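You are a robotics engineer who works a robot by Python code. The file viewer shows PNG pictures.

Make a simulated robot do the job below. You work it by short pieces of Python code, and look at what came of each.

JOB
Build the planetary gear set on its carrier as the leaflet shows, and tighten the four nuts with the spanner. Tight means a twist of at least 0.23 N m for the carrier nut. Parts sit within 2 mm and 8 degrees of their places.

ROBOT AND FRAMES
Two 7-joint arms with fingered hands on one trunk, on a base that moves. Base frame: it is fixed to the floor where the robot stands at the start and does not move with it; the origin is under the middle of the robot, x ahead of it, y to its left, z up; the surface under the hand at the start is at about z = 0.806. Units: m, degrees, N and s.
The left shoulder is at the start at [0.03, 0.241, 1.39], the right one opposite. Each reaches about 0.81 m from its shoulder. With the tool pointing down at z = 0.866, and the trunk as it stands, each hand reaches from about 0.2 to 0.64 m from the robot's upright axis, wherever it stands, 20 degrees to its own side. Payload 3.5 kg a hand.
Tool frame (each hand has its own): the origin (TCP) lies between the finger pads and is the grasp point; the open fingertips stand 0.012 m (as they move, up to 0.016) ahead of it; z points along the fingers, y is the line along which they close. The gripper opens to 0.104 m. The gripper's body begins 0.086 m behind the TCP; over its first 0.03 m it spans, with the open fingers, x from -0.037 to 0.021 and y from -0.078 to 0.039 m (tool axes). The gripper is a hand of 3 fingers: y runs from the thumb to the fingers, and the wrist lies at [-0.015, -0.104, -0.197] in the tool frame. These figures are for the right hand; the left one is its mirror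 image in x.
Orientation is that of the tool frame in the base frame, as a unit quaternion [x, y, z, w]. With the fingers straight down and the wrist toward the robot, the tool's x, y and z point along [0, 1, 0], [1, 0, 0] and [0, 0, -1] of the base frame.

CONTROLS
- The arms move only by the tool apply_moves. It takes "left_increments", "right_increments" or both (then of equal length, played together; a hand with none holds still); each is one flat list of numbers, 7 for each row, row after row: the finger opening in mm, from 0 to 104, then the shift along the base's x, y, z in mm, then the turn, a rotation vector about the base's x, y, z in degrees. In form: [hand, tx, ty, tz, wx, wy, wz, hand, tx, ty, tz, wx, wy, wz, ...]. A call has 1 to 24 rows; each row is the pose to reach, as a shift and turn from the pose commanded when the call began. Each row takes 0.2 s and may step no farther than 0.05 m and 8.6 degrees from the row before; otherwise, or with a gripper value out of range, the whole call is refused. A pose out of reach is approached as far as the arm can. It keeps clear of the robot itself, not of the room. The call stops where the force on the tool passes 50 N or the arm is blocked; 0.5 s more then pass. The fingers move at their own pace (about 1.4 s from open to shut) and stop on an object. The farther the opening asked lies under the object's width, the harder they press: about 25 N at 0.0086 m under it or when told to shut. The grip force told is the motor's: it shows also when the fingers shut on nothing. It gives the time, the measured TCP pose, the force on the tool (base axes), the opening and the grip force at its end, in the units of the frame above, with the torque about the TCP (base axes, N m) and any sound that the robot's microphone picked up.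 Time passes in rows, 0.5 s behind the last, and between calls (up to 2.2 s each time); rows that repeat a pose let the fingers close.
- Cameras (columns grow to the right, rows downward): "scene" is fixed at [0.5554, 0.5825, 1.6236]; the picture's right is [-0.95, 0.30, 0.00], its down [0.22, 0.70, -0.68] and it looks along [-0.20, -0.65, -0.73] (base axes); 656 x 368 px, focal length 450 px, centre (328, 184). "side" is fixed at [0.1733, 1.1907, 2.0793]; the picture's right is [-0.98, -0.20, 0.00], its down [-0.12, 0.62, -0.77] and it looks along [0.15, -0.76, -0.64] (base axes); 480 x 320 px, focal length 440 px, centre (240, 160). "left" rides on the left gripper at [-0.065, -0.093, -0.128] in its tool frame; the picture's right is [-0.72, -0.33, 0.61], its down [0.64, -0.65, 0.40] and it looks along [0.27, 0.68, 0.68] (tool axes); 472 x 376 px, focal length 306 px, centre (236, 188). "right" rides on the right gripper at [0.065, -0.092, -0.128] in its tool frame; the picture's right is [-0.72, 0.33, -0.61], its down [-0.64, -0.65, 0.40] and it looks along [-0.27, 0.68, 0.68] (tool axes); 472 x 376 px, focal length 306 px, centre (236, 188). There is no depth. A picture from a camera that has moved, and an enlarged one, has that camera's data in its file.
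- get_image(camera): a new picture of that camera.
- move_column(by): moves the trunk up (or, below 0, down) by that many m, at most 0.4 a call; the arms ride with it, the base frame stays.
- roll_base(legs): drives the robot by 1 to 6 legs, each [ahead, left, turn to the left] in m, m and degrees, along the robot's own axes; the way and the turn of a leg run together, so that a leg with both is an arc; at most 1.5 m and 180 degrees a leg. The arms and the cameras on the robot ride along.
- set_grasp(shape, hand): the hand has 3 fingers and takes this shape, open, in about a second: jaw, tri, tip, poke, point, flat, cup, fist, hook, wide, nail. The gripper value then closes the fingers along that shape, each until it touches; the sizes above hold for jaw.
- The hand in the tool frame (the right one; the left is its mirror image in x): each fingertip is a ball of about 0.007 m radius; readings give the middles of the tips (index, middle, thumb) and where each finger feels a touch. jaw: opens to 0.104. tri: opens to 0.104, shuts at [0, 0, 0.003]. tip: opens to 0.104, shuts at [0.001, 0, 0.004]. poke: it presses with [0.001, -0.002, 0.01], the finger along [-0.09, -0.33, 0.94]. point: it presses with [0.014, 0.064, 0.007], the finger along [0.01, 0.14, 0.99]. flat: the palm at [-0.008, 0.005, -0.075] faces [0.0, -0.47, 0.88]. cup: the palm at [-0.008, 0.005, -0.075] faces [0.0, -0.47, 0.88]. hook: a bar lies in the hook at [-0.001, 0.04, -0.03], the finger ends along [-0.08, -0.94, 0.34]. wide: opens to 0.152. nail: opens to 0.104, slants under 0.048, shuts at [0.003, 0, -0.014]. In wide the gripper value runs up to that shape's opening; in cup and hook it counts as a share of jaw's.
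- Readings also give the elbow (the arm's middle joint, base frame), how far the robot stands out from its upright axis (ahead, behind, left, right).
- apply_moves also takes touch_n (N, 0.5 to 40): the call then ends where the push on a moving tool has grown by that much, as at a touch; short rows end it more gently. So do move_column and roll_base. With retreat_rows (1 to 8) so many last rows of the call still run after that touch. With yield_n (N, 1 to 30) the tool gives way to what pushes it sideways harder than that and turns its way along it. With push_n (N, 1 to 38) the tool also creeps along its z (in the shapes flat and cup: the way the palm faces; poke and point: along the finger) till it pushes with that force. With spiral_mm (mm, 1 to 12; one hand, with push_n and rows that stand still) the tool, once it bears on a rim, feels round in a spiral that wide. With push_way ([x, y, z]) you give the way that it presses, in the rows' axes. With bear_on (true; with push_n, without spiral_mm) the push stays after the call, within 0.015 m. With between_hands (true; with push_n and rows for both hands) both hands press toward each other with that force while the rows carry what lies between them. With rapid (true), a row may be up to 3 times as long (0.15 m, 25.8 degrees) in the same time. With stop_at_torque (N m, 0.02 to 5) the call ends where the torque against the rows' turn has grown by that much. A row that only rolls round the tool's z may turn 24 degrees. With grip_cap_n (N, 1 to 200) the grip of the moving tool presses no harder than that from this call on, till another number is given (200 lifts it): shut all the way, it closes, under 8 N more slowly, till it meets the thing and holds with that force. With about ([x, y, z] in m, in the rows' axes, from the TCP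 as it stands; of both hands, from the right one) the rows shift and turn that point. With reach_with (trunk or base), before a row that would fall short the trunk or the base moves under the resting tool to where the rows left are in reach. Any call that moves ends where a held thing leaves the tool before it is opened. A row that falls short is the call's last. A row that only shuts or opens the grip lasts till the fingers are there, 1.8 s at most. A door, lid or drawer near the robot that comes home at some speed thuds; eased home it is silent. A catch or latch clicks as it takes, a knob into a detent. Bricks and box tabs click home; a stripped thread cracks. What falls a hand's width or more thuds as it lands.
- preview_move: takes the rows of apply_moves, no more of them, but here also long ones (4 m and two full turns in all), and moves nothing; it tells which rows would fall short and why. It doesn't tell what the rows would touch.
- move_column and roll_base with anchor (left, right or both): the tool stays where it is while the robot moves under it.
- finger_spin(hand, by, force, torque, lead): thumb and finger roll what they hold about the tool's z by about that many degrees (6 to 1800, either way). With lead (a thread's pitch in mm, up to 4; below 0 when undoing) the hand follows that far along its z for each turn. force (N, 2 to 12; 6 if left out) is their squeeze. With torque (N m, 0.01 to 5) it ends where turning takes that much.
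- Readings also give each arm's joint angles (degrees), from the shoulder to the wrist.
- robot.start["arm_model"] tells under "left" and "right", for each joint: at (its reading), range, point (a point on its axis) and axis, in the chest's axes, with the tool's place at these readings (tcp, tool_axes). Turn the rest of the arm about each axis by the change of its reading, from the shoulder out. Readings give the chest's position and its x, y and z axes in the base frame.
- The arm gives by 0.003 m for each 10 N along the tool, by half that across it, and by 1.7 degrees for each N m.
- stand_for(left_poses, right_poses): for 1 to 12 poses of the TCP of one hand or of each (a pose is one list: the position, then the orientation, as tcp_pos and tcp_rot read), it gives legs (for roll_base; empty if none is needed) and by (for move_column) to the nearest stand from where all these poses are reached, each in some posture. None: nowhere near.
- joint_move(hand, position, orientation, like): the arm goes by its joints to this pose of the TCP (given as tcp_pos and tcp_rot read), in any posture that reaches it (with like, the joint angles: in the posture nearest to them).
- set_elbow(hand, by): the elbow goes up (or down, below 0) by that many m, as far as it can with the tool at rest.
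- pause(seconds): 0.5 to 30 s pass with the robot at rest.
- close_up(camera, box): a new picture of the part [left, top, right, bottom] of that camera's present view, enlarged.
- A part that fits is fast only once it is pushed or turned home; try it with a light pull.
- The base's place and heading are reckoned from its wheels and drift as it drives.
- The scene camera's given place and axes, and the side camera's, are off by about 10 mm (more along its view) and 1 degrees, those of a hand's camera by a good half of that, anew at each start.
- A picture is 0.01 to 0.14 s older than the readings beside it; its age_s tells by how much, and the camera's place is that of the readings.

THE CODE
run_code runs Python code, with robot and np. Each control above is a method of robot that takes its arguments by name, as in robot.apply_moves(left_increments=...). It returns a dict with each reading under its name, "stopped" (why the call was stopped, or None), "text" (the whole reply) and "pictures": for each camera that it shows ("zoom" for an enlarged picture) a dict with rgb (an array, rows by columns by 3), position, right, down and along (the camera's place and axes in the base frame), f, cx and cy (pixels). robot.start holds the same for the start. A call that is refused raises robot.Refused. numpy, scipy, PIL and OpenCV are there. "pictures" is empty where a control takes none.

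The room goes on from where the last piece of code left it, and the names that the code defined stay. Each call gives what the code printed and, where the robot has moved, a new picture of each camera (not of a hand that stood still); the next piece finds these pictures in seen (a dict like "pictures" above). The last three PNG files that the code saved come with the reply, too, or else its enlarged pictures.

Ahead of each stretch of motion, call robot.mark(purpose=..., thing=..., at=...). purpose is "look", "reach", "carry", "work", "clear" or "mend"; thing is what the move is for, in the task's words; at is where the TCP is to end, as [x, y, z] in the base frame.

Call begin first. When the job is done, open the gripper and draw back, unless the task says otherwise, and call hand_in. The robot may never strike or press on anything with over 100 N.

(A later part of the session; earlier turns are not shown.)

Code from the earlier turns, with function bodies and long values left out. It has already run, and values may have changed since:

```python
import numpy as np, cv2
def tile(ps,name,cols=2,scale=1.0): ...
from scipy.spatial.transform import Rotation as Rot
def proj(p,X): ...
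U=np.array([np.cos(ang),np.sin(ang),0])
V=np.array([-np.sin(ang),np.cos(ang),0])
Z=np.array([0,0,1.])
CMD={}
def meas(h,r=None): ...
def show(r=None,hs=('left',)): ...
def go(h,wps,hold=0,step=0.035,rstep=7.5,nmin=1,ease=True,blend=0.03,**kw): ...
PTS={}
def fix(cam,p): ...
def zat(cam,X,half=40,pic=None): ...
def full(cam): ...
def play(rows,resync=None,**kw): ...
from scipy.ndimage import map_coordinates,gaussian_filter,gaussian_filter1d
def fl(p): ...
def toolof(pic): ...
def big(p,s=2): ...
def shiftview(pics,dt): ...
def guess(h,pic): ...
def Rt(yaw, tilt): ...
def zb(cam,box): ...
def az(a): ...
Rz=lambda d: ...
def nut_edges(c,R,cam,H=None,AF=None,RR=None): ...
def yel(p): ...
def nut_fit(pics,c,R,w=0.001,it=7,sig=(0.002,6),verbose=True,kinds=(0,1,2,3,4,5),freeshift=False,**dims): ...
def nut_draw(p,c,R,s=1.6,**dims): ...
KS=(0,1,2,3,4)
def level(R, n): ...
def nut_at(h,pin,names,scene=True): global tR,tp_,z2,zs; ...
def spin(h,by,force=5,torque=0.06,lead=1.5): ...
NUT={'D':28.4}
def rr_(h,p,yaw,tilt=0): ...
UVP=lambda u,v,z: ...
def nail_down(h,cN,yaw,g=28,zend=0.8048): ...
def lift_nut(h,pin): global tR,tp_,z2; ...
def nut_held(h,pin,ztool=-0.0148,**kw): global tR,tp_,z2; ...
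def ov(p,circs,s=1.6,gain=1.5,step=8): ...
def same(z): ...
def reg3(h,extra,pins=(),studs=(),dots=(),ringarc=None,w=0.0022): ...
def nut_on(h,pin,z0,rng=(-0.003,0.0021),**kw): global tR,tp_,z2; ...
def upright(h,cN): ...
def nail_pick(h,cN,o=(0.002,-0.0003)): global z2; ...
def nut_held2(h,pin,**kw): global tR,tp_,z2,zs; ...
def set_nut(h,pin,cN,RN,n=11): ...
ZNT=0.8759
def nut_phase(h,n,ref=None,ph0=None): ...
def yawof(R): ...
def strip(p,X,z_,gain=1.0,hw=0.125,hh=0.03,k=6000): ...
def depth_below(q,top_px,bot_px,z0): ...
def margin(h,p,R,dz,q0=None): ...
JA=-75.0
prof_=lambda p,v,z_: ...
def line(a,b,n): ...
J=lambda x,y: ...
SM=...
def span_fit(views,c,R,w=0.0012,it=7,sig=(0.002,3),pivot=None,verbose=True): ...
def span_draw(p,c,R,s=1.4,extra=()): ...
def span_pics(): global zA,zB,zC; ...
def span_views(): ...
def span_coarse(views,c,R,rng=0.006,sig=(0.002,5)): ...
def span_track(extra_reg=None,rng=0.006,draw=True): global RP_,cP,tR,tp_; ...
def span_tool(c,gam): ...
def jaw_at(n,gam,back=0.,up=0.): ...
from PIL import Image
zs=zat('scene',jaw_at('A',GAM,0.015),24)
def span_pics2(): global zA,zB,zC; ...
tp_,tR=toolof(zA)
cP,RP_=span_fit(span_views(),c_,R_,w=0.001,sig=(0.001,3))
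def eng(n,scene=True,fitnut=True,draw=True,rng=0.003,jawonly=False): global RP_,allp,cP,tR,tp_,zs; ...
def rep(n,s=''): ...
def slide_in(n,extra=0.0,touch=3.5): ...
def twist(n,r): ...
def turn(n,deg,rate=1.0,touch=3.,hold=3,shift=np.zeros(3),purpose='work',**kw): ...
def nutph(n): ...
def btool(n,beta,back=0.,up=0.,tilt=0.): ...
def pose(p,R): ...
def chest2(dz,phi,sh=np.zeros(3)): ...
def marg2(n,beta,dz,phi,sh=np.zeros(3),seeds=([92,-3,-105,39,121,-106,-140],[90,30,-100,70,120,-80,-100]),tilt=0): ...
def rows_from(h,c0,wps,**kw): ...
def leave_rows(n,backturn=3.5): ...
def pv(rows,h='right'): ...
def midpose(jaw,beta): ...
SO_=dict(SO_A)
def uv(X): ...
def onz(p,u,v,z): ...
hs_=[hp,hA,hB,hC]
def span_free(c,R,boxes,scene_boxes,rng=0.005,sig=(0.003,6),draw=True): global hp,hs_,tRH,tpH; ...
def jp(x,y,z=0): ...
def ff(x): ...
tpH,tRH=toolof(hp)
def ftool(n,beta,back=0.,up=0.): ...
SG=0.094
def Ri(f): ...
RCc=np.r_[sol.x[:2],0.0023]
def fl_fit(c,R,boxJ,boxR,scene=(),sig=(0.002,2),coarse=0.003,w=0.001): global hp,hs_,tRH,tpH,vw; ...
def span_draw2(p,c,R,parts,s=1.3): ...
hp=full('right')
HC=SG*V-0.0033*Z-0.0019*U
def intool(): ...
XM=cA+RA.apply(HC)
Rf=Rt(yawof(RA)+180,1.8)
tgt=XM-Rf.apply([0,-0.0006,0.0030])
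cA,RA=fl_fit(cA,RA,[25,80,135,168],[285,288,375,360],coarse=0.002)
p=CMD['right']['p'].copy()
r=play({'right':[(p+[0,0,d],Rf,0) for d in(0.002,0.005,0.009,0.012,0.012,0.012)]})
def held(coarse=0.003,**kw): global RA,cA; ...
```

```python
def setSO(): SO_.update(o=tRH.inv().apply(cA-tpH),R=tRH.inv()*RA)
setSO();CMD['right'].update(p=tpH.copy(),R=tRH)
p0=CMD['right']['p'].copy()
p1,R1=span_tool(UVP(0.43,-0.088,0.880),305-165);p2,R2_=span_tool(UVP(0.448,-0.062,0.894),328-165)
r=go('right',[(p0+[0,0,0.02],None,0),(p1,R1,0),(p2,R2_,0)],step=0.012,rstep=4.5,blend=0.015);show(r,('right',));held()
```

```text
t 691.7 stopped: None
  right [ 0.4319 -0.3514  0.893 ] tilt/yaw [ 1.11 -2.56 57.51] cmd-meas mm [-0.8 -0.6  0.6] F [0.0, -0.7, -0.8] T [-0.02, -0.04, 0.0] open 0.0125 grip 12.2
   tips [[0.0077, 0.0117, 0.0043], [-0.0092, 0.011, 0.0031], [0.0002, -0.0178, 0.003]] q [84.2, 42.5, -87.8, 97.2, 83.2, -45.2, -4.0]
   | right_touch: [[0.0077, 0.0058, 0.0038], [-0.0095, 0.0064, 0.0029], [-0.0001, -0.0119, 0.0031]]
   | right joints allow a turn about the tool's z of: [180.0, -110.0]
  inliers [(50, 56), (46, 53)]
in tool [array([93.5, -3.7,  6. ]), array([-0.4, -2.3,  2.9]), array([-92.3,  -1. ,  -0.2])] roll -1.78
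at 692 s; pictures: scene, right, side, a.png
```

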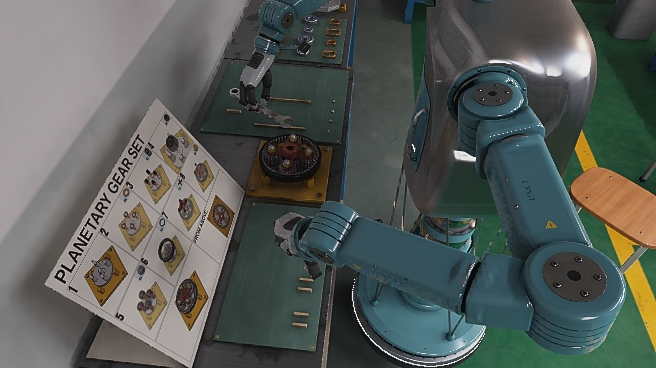

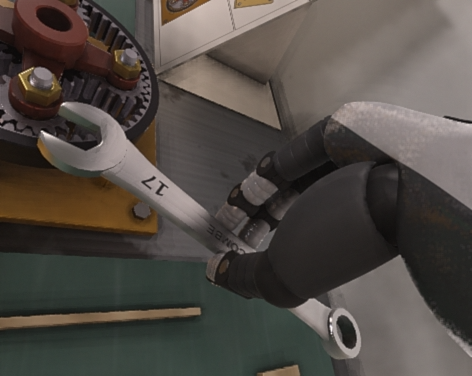

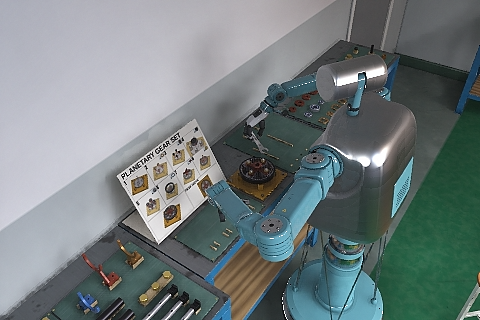

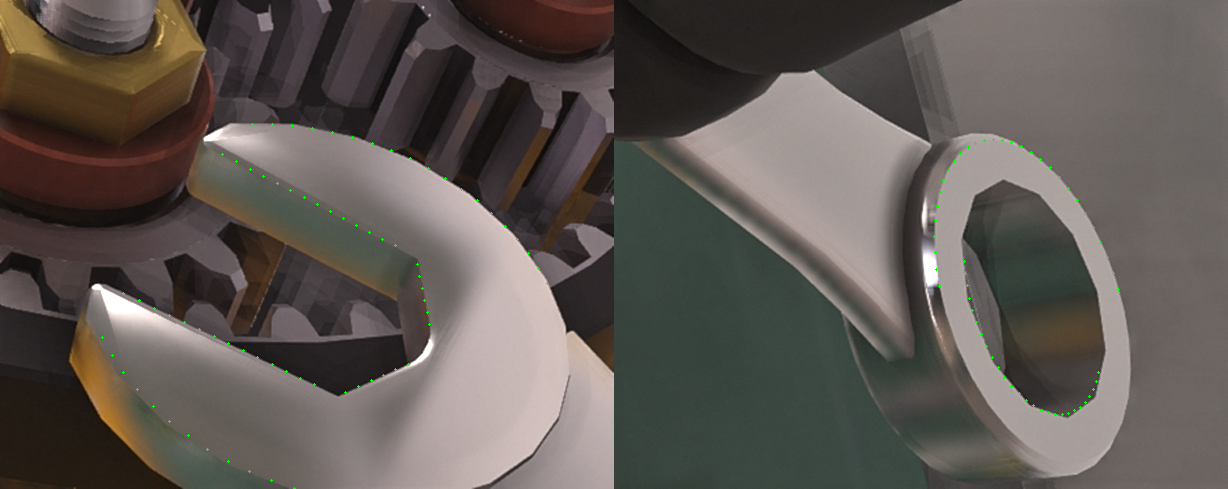

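```python
setSO();CMD['right'].update(p=tpH.copy(),R=tRH)
def eng2(n,fitnut=True,scene=True,boxJ=[0,62,140,174],sp=['jaw']):
    global cA,RA,cP,RP_,tp_,tR,hp,hs_,tpH,tRH,zs
    XN=np.r_[PTS[n][:2],ZNT];o_=tRH.inv().apply(cA-tpH);R_=tRH.inv()*RA
    hp=full('right');hs_=[hp,zb('right',boxJ),zb('right',[285,288,375,360])]
    for e in hs_[1:]:
        for k in('position','right','down','along'): e[k]=hp[k]
    shiftview(hs_,guess('right',hp)-toolof(hp)[0]);ims=[]
    if fitnut:
        cn,Rn_=nut_fit([hs_[1]],XN,Rz(NUT[n]),w=0.0015,sig=(0.002,0.8),kinds=KS)
        ry=cn-fix('right',hs_[1])['position'];ry/=np.linalg.norm(ry);d=XN-cn;dr=d@ry;d-=ry*dr;shiftview(hs_,d);print('  view shift',(d*1e3).round(2),'along ray',round(dr*1e3,2),'nut phase',round(yawof(Rn_),1))
    tpH,tRH=toolof(hp);vw=[(hs_[1],['jaw','head']),(hs_[2],['ring2'])]
    c,R=span_coarse(vw,tpH+tRH.apply(o_),tRH*R_,rng=0.002,sig=(0.002,0.7))
    cP,RP_=span_fit(vw,c,R,w=0.001,sig=(0.001,2));rep(n,'hand ');cA,RA=cP,RP_;intool()
    if scene:
        zs=zat('scene',cP+0.008*az(yawof(RP_)+JA),22);vw.append((zs,sp))
        cs_,Rs_=span_fit([(zs,sp)],cP,RP_,w=0.0012,sig=(0.002,0.05),pivot=np.zeros(3));print('  scene says shift',((cs_-cP)*1e3).round(2))
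        cP,RP_=span_fit(vw,cP,RP_,w=0.001,sig=(0.001,2));rep(n,'both ')
    tp_,tR=tpH,tRH;SO_.update(o=tR.inv().apply(cP-tp_),R=tR.inv()*RP_)
    ims=[span_draw2(z,cP,RP_,pp,1.3) for z,pp in vw if pp!=['ring2']]
    if fitnut: ims.append(nut_draw(hs_[1],XN,Rz(NUT[n]),1.3))
    tile(ims,'a.png',cols=2)
GAM=NUT['D']+30+120;print(GAM)
pD,RD=span_tool(jaw_at('D',GAM,0.021,0.0015),GAM)
r=go('right',[(pD+[0,0,0.017]-0.004*az(GAM),RD,0),(pD,RD,0)],step=0.010,rstep=4,blend=0.006,hold=2);show(r,('right',))
F0=np.array(r['right_mean force'])*0.4+0.6*np.array([0,0,-1.3]);eng2('D')
```

```text
178.5
t 694.1 stopped: None
  right [ 0.4676 -0.2996  0.8752] tilt/yaw [ 1.14 -2.36 72.25] cmd-meas mm [-0.6  0.1  0.8] F [-0.2, 1.3, -0.7] T [0.03, 0.02, -0.03] open 0.0125 grip 12.0
   tips [[0.0079, 0.0098, 0.0041], [-0.0099, 0.0092, 0.0028], [-0.0002, -0.0148, 0.0021]] q [81.5, 29.0, -84.9, 81.8, 93.7, -49.6, -26.2]
   | left_mean force: [-0.19, 0.13, -0.09]
   | right_mean force: [-0.06, -0.09, -1.76]
   | right_touch: [[0.0076, 0.0062, 0.0045], [-0.009, 0.0055, 0.0025], [0.0004, -0.0114, 0.0021]]
   | right joints allow a turn about the tool's z of: [180.0, -60.0]
  pts [97] inl 84 med 0.045
  view shift [-0.27 -0.73 -0.64] along ray 0.17 nut phase 28.5
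  inliers [(59, 75), (49, 56)]
hand  jaw az -183.10 (want -181.50) along -21.84 lat -1.38 up 1.16 | nose down -0.53 roll -0.51
in tool [array([93.7, -2.2,  5.5]), array([-0.2, -2.7,  2.8]), array([-92.2,  -3.2,   0.1])] roll -2.25
  inliers [(10, 13)]
  scene says shift [ 0.98  0.57 -0.69]
  inliers [(58, 75), (49, 56), (1, 2)]
both  jaw az -183.09 (want -181.50) along -21.84 lat -1.34 up 1.20 | nose down -0.54 roll -0.50
at 694 s; pictures: scene, right, side, a.png
```

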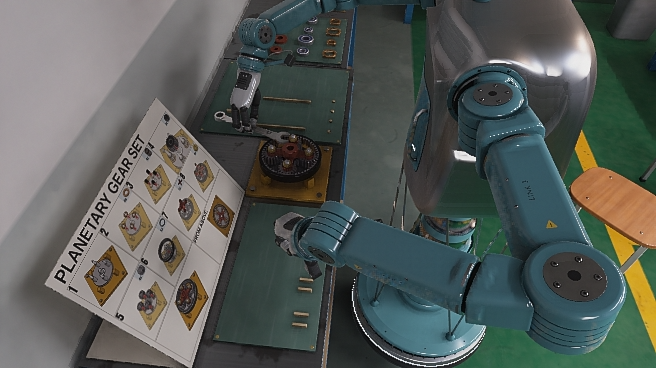

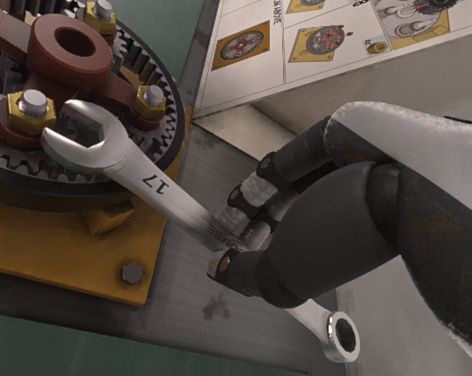

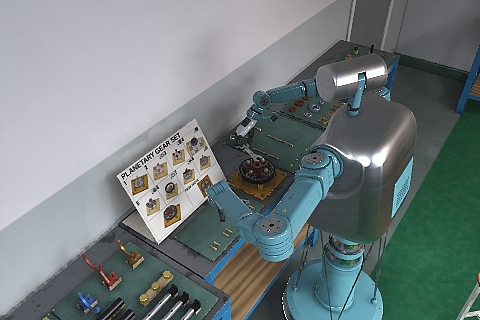

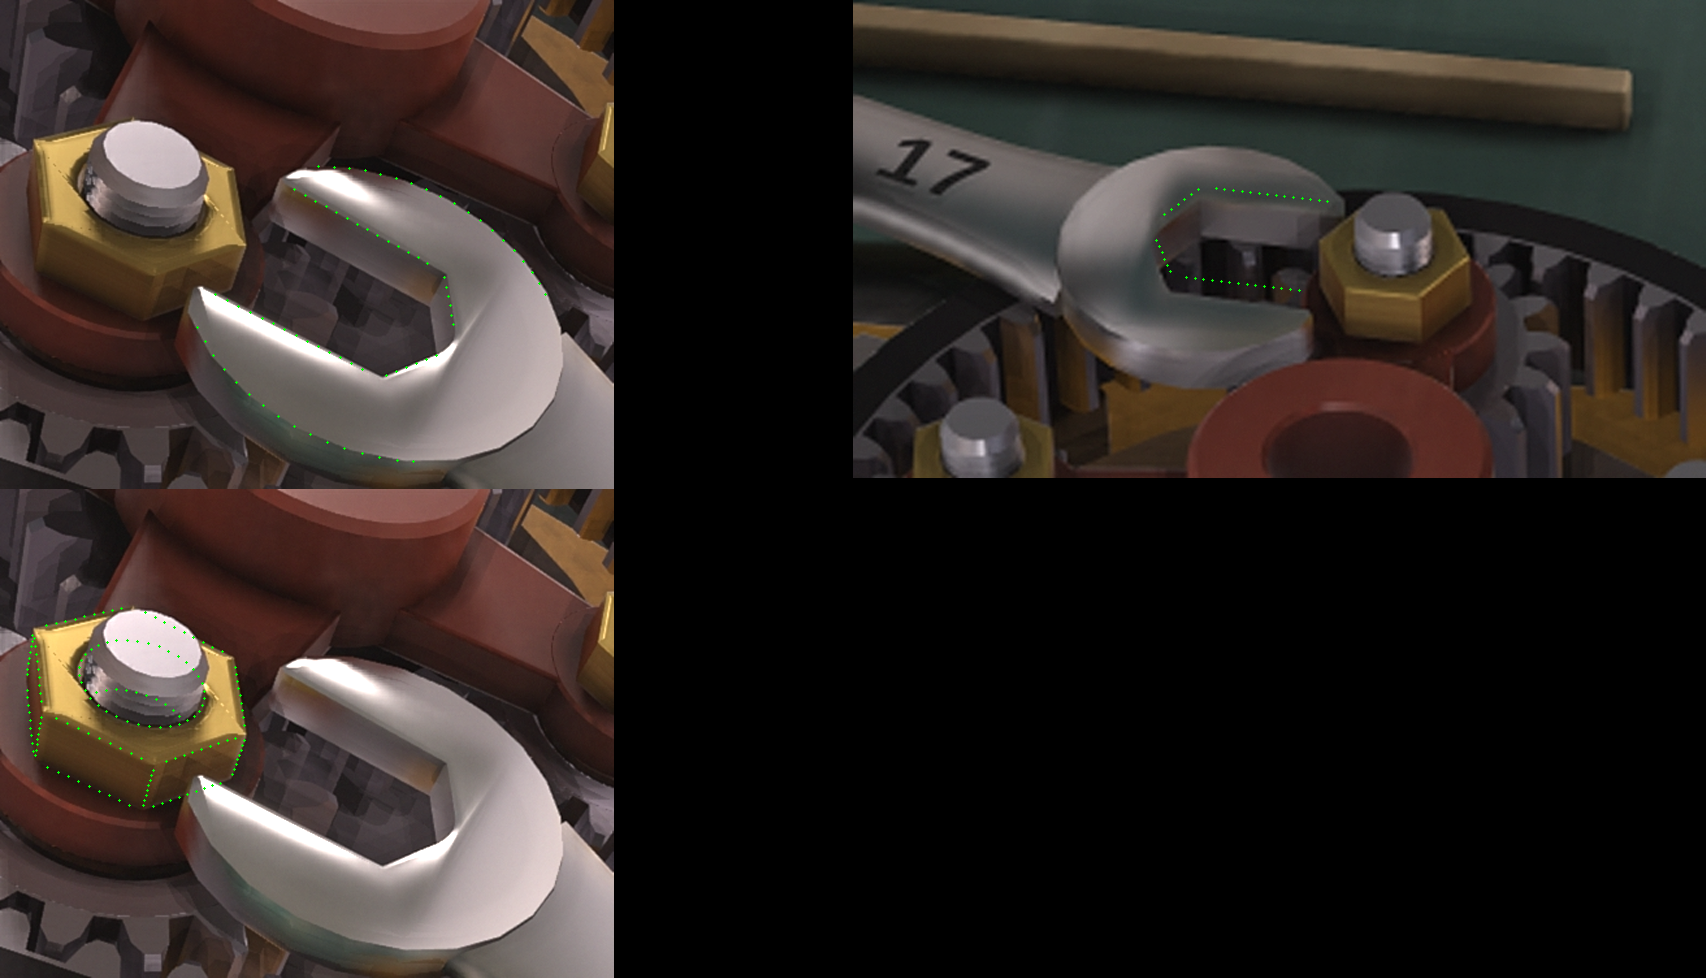

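```python
def escore(p,W,T):
    q=fix(p['cam'],p);x=proj(q,W);t=proj(q,W+T*1e-4)-x;t/=np.linalg.norm(t,axis=1)[:,None];n=np.c_[-t[:,1],t[:,0]]
    if 'G_' not in p:
        sc=q['f']/((W.mean(0)-q['position'])@q['along']);G=gaussian_filter(np.sqrt(p['rgb'].astype(float).mean(2))*16,max(1,sc*0.00015));p['G_']=np.gradient(G)
    gy,gx=p['G_'];sx=map_coordinates(gx,[x[:,1]-.5,x[:,0]-.5],order=1);sy=map_coordinates(gy,[x[:,1]-.5,x[:,0]-.5],order=1)
    return np.sqrt(np.abs(sx*n[:,0]+sy*n[:,1])).mean()
def fuse(n,parts=['jaw'],nut=True):
    global cP,RP_,tp_,tR,tpH,cA
    XN=np.r_[PTS[n][:2],ZNT];ds=np.zeros(3)
    if nut:
        cs,Rs=nut_fit([zs],XN,Rz(NUT[n]),w=0.0008,sig=(0.001,0.6),kinds=KS);ry=cs-fix('scene',zs)['position'];ry/=np.linalg.norm(ry);ds=cs-XN;ds-=ry*(ds@ry);print('  scene nut offset',(ds*1e3).round(2),'phase',round(yawof(Rs),1))
    ry=cP-fix('right',hp)['position'];ry/=np.linalg.norm(ry)
    P=np.array([a for k in parts for a,b in SM[k]]);T=np.array([b for k in parts for a,b in SM[k]])
    ts=np.arange(-0.004,0.0041,0.0001);sc=[escore(zs,cP+ds+ry*t+RP_.apply(P),RP_.apply(T)) for t in ts];t=ts[np.argmax(sc)]
    print('  along the ray %.1f mm'%(t*1e3),'score %.2f vs median %.2f'%(max(sc),np.median(sc)))
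    shiftview(hs_,ry*t);cP=cP+ry*t;cA=cA+ry*t;tpH=tp_=tp_+ry*t;rep(n,'fused')
    Image.fromarray(span_draw2(zs,cP+ds,RP_,parts,1.6)).save('b.png')
fuse('D')
```

```text
pts [101] inl 98 med 0.039
  scene nut offset [-0.05 -0.11  0.14] phase 28.7
  along the ray 2.2 mm score 2.08 vs median 1.02
fused jaw az -183.09 (want -181.50) along -21.71 lat -2.72 up -0.51 | nose down -0.54 roll -0.50
at 694 s; pictures: b.png
```

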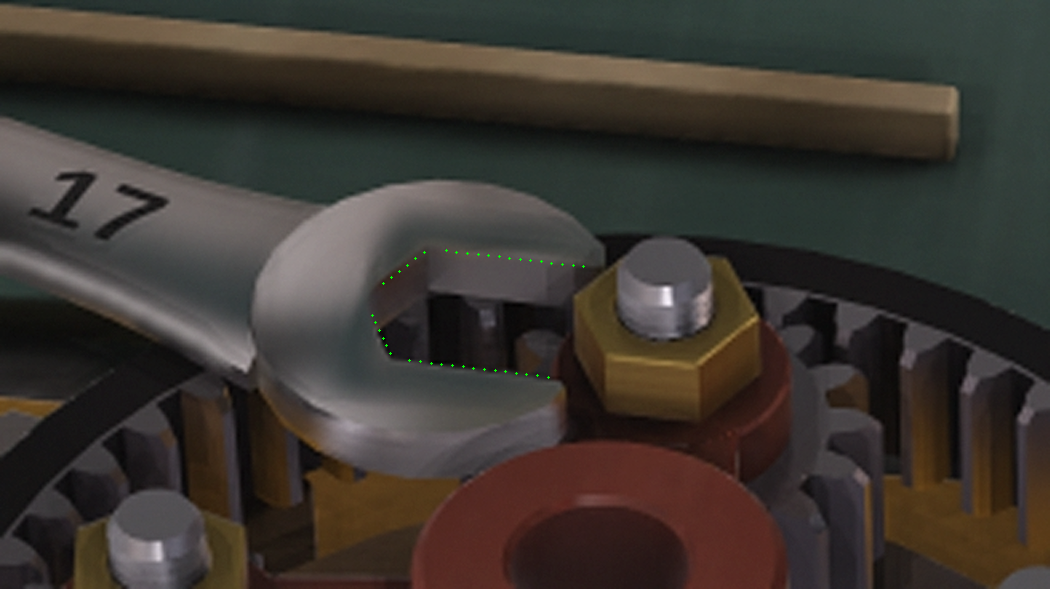

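```python
def lineup(n,back=0.0195,up=0.0003):
    CMD['right'].update(p=tp_.copy(),R=tR)
    p,R=span_tool(jaw_at(n,GAM,back,up),GAM)
    r=go('right',[(p,R,0)],nmin=3,hold=1);show(r,('right',));return r
lineup('D');eng2('D');fuse('D')
```

```text
t 695.1 stopped: None
  right [ 0.4659 -0.3     0.8779] tilt/yaw [ 0.53 -2.33 73.76] cmd-meas mm [ 0.   1.3 -3.1] F [2.0, -1.2, -1.1] T [0.0, 0.01, -0.07] open 0.0125 grip 11.9
   tips [[0.0079, 0.0098, 0.0041], [-0.0101, 0.0088, 0.0023], [-0.0002, -0.0148, 0.0021]] q [82.6, 29.3, -85.9, 82.1, 95.5, -49.3, -28.2]
   | right_touch: [[0.0076, 0.0058, 0.0039], [-0.0092, 0.0053, 0.0019], [-0.0002, -0.0124, 0.0017]]
   | right joints allow a turn about the tool's z of: [180.0, -60.0]
  pts [91] inl 59 med 0.077
  view shift [-0.   -0.94 -0.79] along ray -3.14 nut phase 25.0
  inliers [(63, 73), (47, 57)]
hand  jaw az -182.57 (want -181.50) along -21.17 lat 0.70 up 2.37 | nose down 0.23 roll -0.35
in tool [array([93.3, -0.5,  5.9]), array([-0.7, -2.8,  2.8]), array([-92.6,  -5.1,  -0.3])] roll -2.08
  inliers [(5, 7)]
  scene says shift [-0.04 -0.14  0.33]
  inliers [(59, 73), (48, 57), (6, 7)]
both  jaw az -182.52 (want -181.50) along -21.14 lat 0.86 up 2.53 | nose down 0.16 roll -0.42
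  pts [100] inl 98 med 0.034
  scene nut offset [ 0.05 -0.12  0.12] phase 28.6
  along the ray -3.5 mm score 2.10 vs median 1.04
fused jaw az -182.52 (want -181.50) along -21.35 lat 3.08 up 5.23 | nose down 0.16 roll -0.42
at 695 s; pictures: scene, side, a.png, b.png
```

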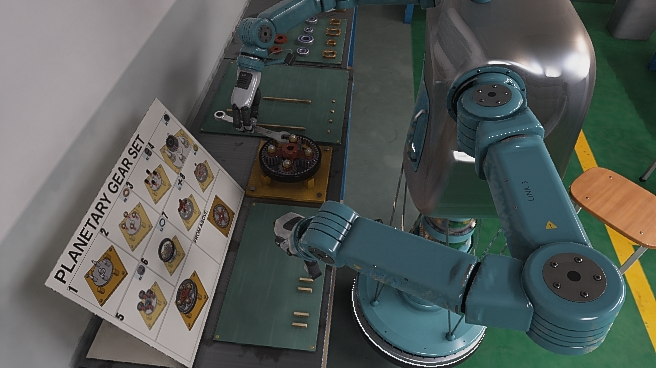

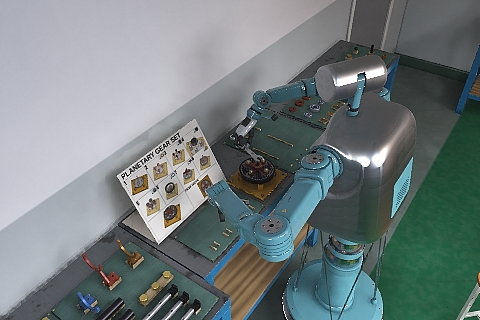

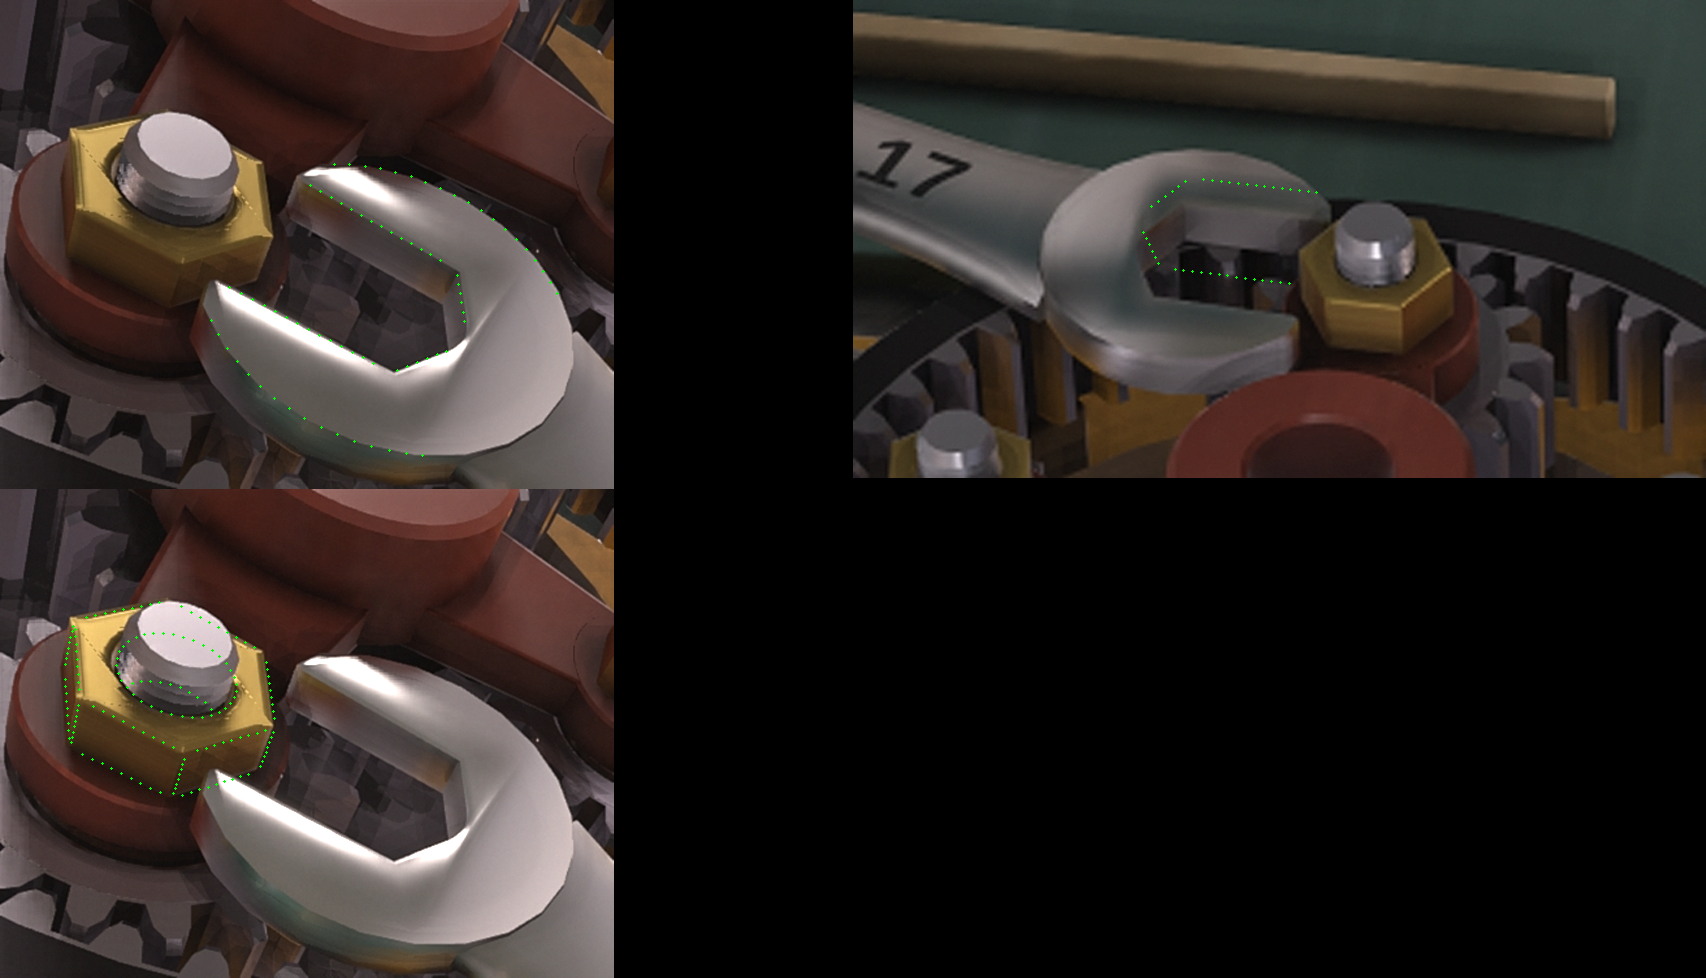

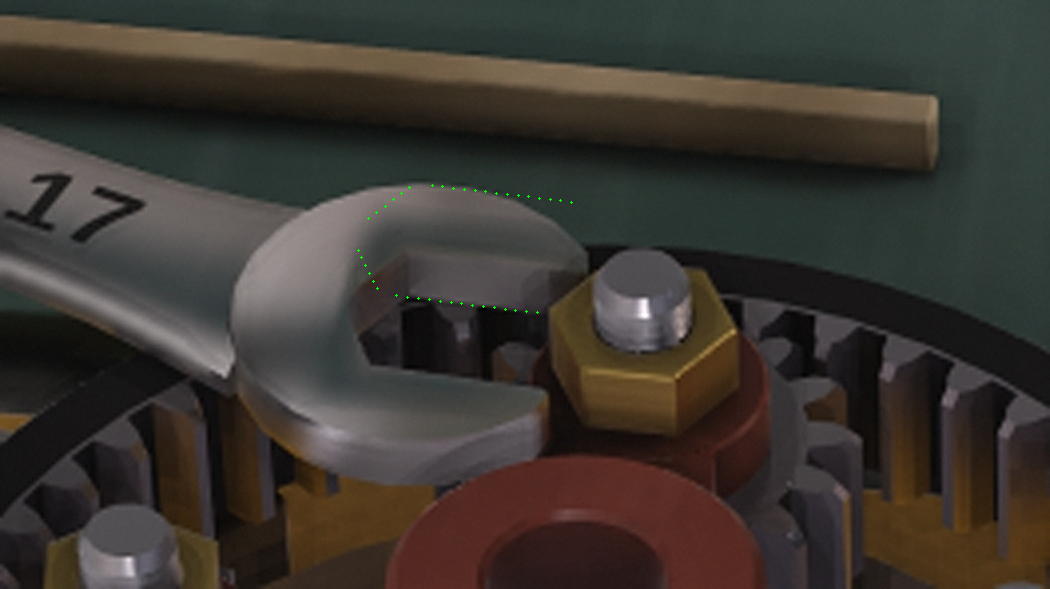

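```python
def regnuts(pics,names,boxes=None):
    """shift the hand views so that these nuts lie at their places"""
    q=fix('right',pics[0]);zz={}
    for n in names:
        XN=np.r_[PTS[n][:2],ZNT];u,v=proj(q,XN-[0,0,0.002])[0];u=np.clip(u,40,432);v=np.clip(v,32,344)
        z=zb('right',[int(u-40),int(v-32),int(u+40),int(v+32)]);
        for k in('position','right','down','along'): z[k]=pics[0][k]
        zz[n]=z
    for it in range(3):
        A=np.zeros((3,3));b=np.zeros(3);ph=[]
        for n,z in zz.items():
            XN=np.r_[PTS[n][:2],ZNT]
            if it==0:
                q=fix('right',z);P,T,K=nut_edges(XN,Rz(NUT[n]),q['position']);m=np.isin(K,(0,1,2,3));W=XN+Rz(NUT[n]).apply(P[m]);TT=Rz(NUT[n]).apply(T[m])
                g=np.arange(-0.003,0.0031,0.0003);c0=max(((escore(z,W+a*q['right']+b_*q['down'],TT),tuple(XN+a*q['right']+b_*q['down'])) for a in g for b_ in g))[1]
            else: c0=XN
            cn,Rn_=nut_fit([z],np.array(c0),Rz(NUT[n]),w=0.0006,sig=(0.0005,0.5),kinds=KS,verbose=False);ph.append(round(yawof(Rn_),1))
            ry=cn-fix('right',z)['position'];ry/=np.linalg.norm(ry);M=np.eye(3)-np.outer(ry,ry);A+=M;b+=M@(XN-cn)
        d=np.linalg.solve(A+np.eye(3)*0.003,b);shiftview(list(pics)+list(zz.values()),d)
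        if it!=1: print('  shift',(d*1e3).round(2),ph)
    return zz
def eng3(n,others,boxJ=[0,62,140,174]):
    global cA,RA,cP,RP_,tp_,tR,hp,hs_,tpH,tRH,zs
    o_=tRH.inv().apply(cA-tpH);R_=tRH.inv()*RA
    hp=full('right');hs_=[hp,zb('right',boxJ),zb('right',[285,288,375,360])]
    for e in hs_[1:]:
        for k in('position','right','down','along'): e[k]=hp[k]
    shiftview(hs_,guess('right',hp)-toolof(hp)[0]);zz=regnuts(hs_,others)
    tpH,tRH=toolof(hp);vw=[(hs_[1],['jaw','head']),(hs_[2],['ring2'])]
    c,R=span_coarse(vw,tpH+tRH.apply(o_),tRH*R_,rng=0.002,sig=(0.002,0.7))
    cP,RP_=span_fit(vw,c,R,w=0.001,sig=(0.001,2));rep(n,'hand ');cA,RA=cP,RP_;intool()
    tp_,tR=tpH,tRH;SO_.update(o=tR.inv().apply(cP-tp_),R=tR.inv()*RP_);print('  tcp',tp_,meas('right')[0])
    zs=zat('scene',cP+0.008*az(yawof(RP_)+JA),22)
    tile([span_draw2(hs_[1],cP,RP_,['jaw','head'],1.3),span_draw2(zs,cP,RP_,['jaw','head'],1.3)]+[nut_draw(z,np.r_[PTS[k][:2],ZNT],Rz(NUT[k]),1.3) for k,z in zz.items()],'a.png',cols=2)
eng3('D',['D','B'])
Image.fromarray(np.clip(big(hs_[1],2.4)*1.2,0,255).astype(np.uint8)).save('b.png')
Image.fromarray(np.clip(big(zs,2)*1.4,0,255).astype(np.uint8)).save('c.png')
```

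```text
shift [ 0.4  -0.34 -1.63] [np.float64(28.5), np.float64(8.4)]
  shift [-0. -0. -0.] [np.float64(28.5), np.float64(8.4)]
  inliers [(61, 73), (47, 57)]
hand  jaw az -182.57 (want -181.50) along -21.27 lat -0.07 up 1.45 | nose down 0.24 roll -0.34
in tool [array([93.3, -0.5,  5.9]), array([-0.7, -2.8,  2.8]), array([-92.6,  -5. ,  -0.2])] roll -2.06
  tcp [ 0.466  -0.3007  0.8765] [ 0.4659 -0.3     0.8779]
at 695 s; pictures: a.png, b.png, c.png
```

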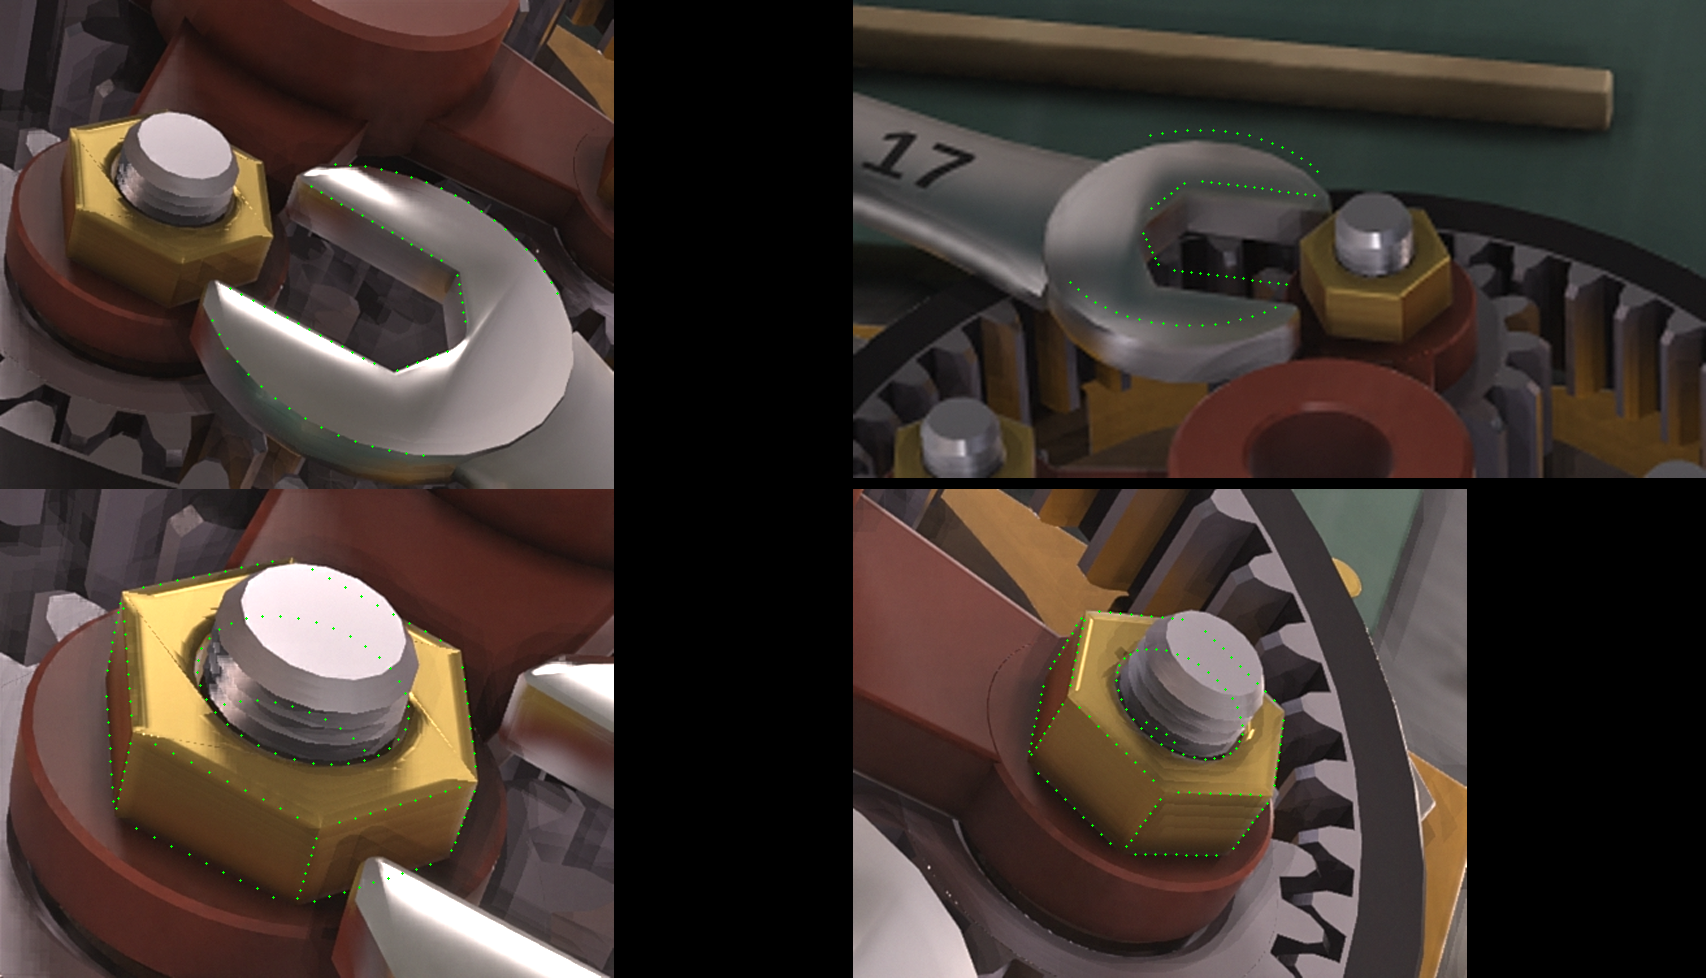

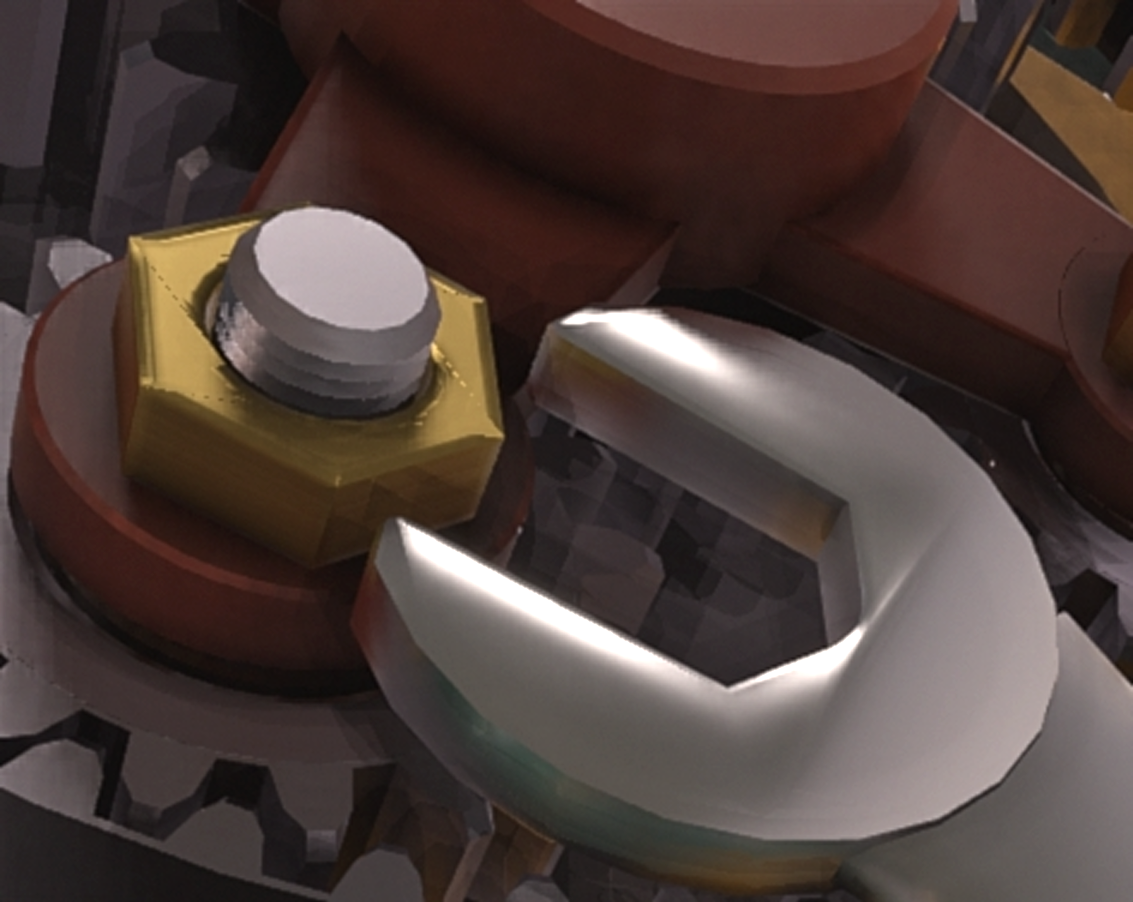

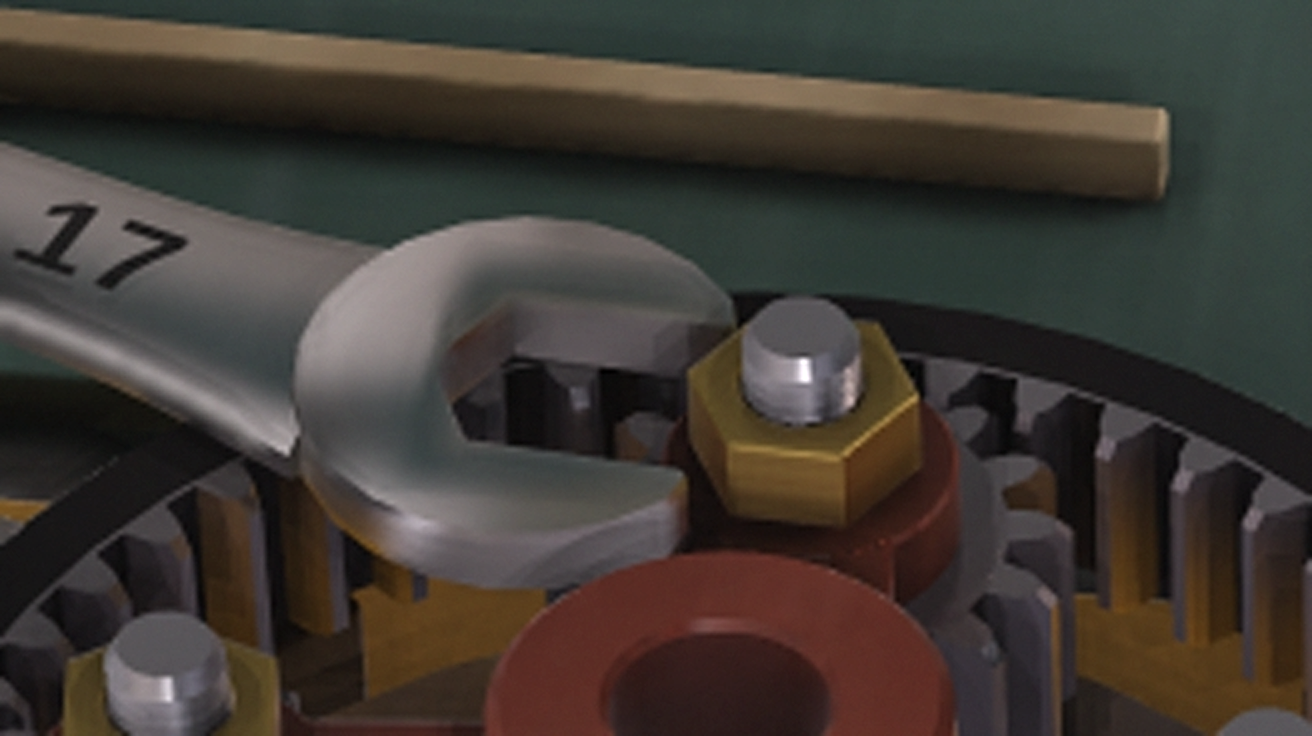

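```python
SM['jawF']=[(a*1.018,b) for a,b in SM['jaw']];SM['headF']=[(a*1.018,b) for a,b in SM['head']];SM['ringF']=[(RCc+(a-RCc)*0.992,b) for a,b in SM['ring2']]
def eng3(n,others,boxJ=[0,62,140,174],scene=True):
    global cA,RA,cP,RP_,tp_,tR,hp,hs_,tpH,tRH,zs
    o_=tRH.inv().apply(cA-tpH);R_=tRH.inv()*RA
    hp=full('right');hs_=[hp,zb('right',boxJ),zb('right',[285,288,375,360])]
    for e in hs_[1:]:
        for k in('position','right','down','along'): e[k]=hp[k]
    shiftview(hs_,guess('right',hp)-toolof(hp)[0]);zz=regnuts(hs_,others) if others else {}
    tpH,tRH=toolof(hp);vw=[(hs_[1],['jawF','headF']),(hs_[2],['ringF'])]
    c,R=span_coarse(vw,tpH+tRH.apply(o_),tRH*R_,rng=0.002,sig=(0.002,0.7))
    cP,RP_=span_fit(vw,c,R,w=0.001,sig=(0.002,2));rep(n,'hand ');cA,RA=cP,RP_;intool()
    tp_,tR=tpH,tRH;SO_.update(o=tR.inv().apply(cP-tp_),R=tR.inv()*RP_);print('  tcp',tp_,meas('right')[0])
    ims=[span_draw2(hs_[1],cP,RP_,['jawF','headF'],1.3)]
    if scene:
        zs=zat('scene',cP+0.008*az(yawof(RP_)+JA),22);ims.append(span_draw2(zs,cP,RP_,['jawF','headF'],1.3))
        ry=cP-fix('right',hp)['position'];ry/=np.linalg.norm(ry);P=np.array([a for k in('jawF','headF') for a,b in SM[k]]);T=np.array([b for k in('jawF','headF') for a,b in SM[k]])
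        ts=np.arange(-0.002,0.0021,0.0001);sc=[escore(zs,cP+ry*t+RP_.apply(P),RP_.apply(T)) for t in ts];print('  scene: along the ray %.1f mm'%(ts[np.argmax(sc)]*1e3),'score %.2f vs %.2f'%(max(sc),np.median(sc)))
    tile(ims,'a.png',cols=2)
eng3('D',['D','B'])
```

```text
shift [ 0.39 -0.36 -1.61] [np.float64(28.5), np.float64(8.4)]
  shift [ 0.  0. -0.] [np.float64(28.5), np.float64(8.4)]
  inliers [(69, 74), (50, 57)]
hand  jaw az -183.09 (want -181.50) along -21.14 lat -1.62 up -0.19 | nose down 0.81 roll -0.72
in tool [array([93.6,  0.8,  7.6]), array([-0.3, -2.3,  3.4]), array([-92.1,  -5.4,  -0.7])] roll -2.26
  tcp [ 0.466  -0.3008  0.8765] [ 0.4659 -0.3     0.8779]
  scene: along the ray -0.1 mm score 2.28 vs 0.91
at 695 s; pictures: a.png
```

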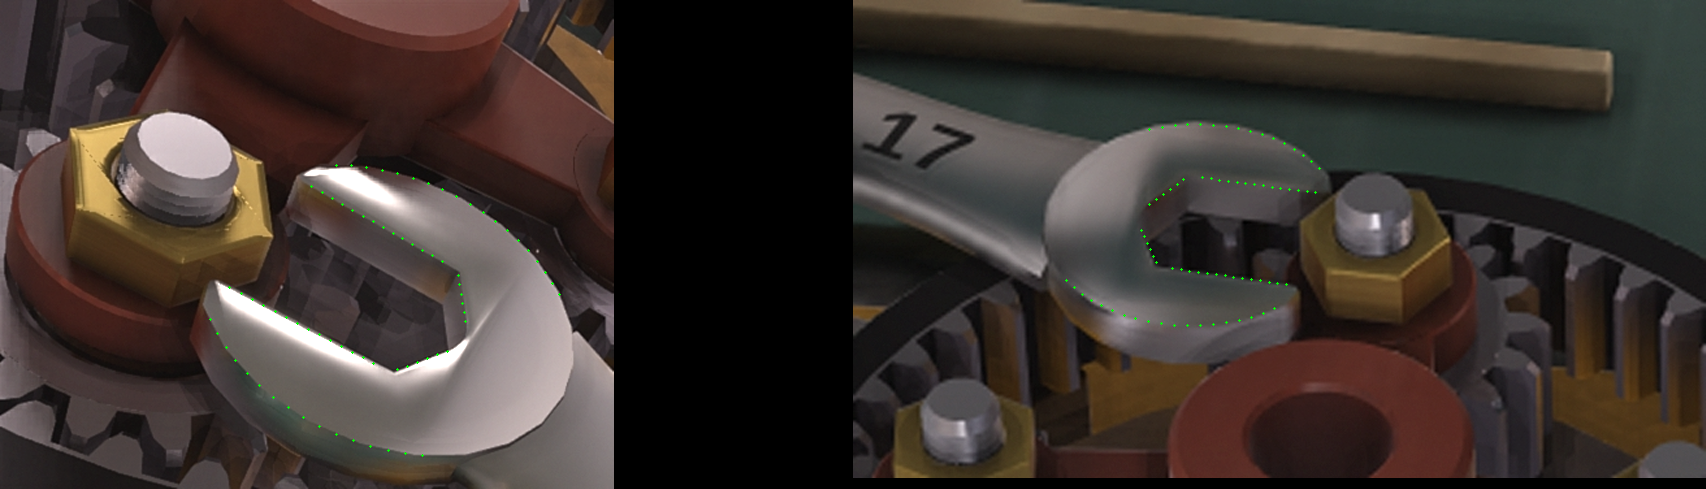

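```python
Q=Rot.from_rotvec([0,0,np.radians(-0.9)]);SO_.update(o=Q.apply(SO_['o']),R=Q*SO_['R']);print(SO_['o'])
lineup('D',back=0.0215,up=0.0011);eng3('D',['D','B'])
```

```text
[ 0.0938 -0.0025  0.0042]
t 696.0 stopped: None
  right [ 0.4682 -0.2996  0.8763] tilt/yaw [ 1.12 -3.42 74.71] cmd-meas mm [-0.7 -0.2 -0.1] F [1.1, -0.6, -1.1] T [-0.03, 0.01, -0.05] open 0.0125 grip 12.1
   tips [[0.0079, 0.0098, 0.0041], [-0.0101, 0.0088, 0.0023], [-0.0002, -0.0148, 0.0021]] q [81.9, 28.8, -84.9, 80.6, 97.6, -49.9, -30.9]
   | right_touch: [[0.0085, 0.0066, 0.0037], [-0.009, 0.0045, 0.0023], [-0.0001, -0.012, 0.0017]]
   | right joints allow a turn about the tool's z of: [180.0, -60.0]
  shift [-0.18 -0.3  -0.82] [np.float64(28.5), np.float64(8.3)]
  shift [ 0. -0. -0.] [np.float64(28.5), np.float64(8.3)]
  inliers [(67, 74), (51, 57)]
hand  jaw az -182.09 (want -181.50) along -21.30 lat -1.63 up -0.21 | nose down 1.17 roll -0.28
in tool [array([93.5,  0.4,  9.7]), array([-0.3, -2.3,  3.5]), array([-92. ,  -4.9,  -2.5])] roll -2.51
  tcp [ 0.4673 -0.2993  0.877 ] [ 0.4682 -0.2996  0.8763]
  scene: along the ray -0.3 mm score 2.25 vs 0.86
at 696 s; pictures: scene, side, a.png
```

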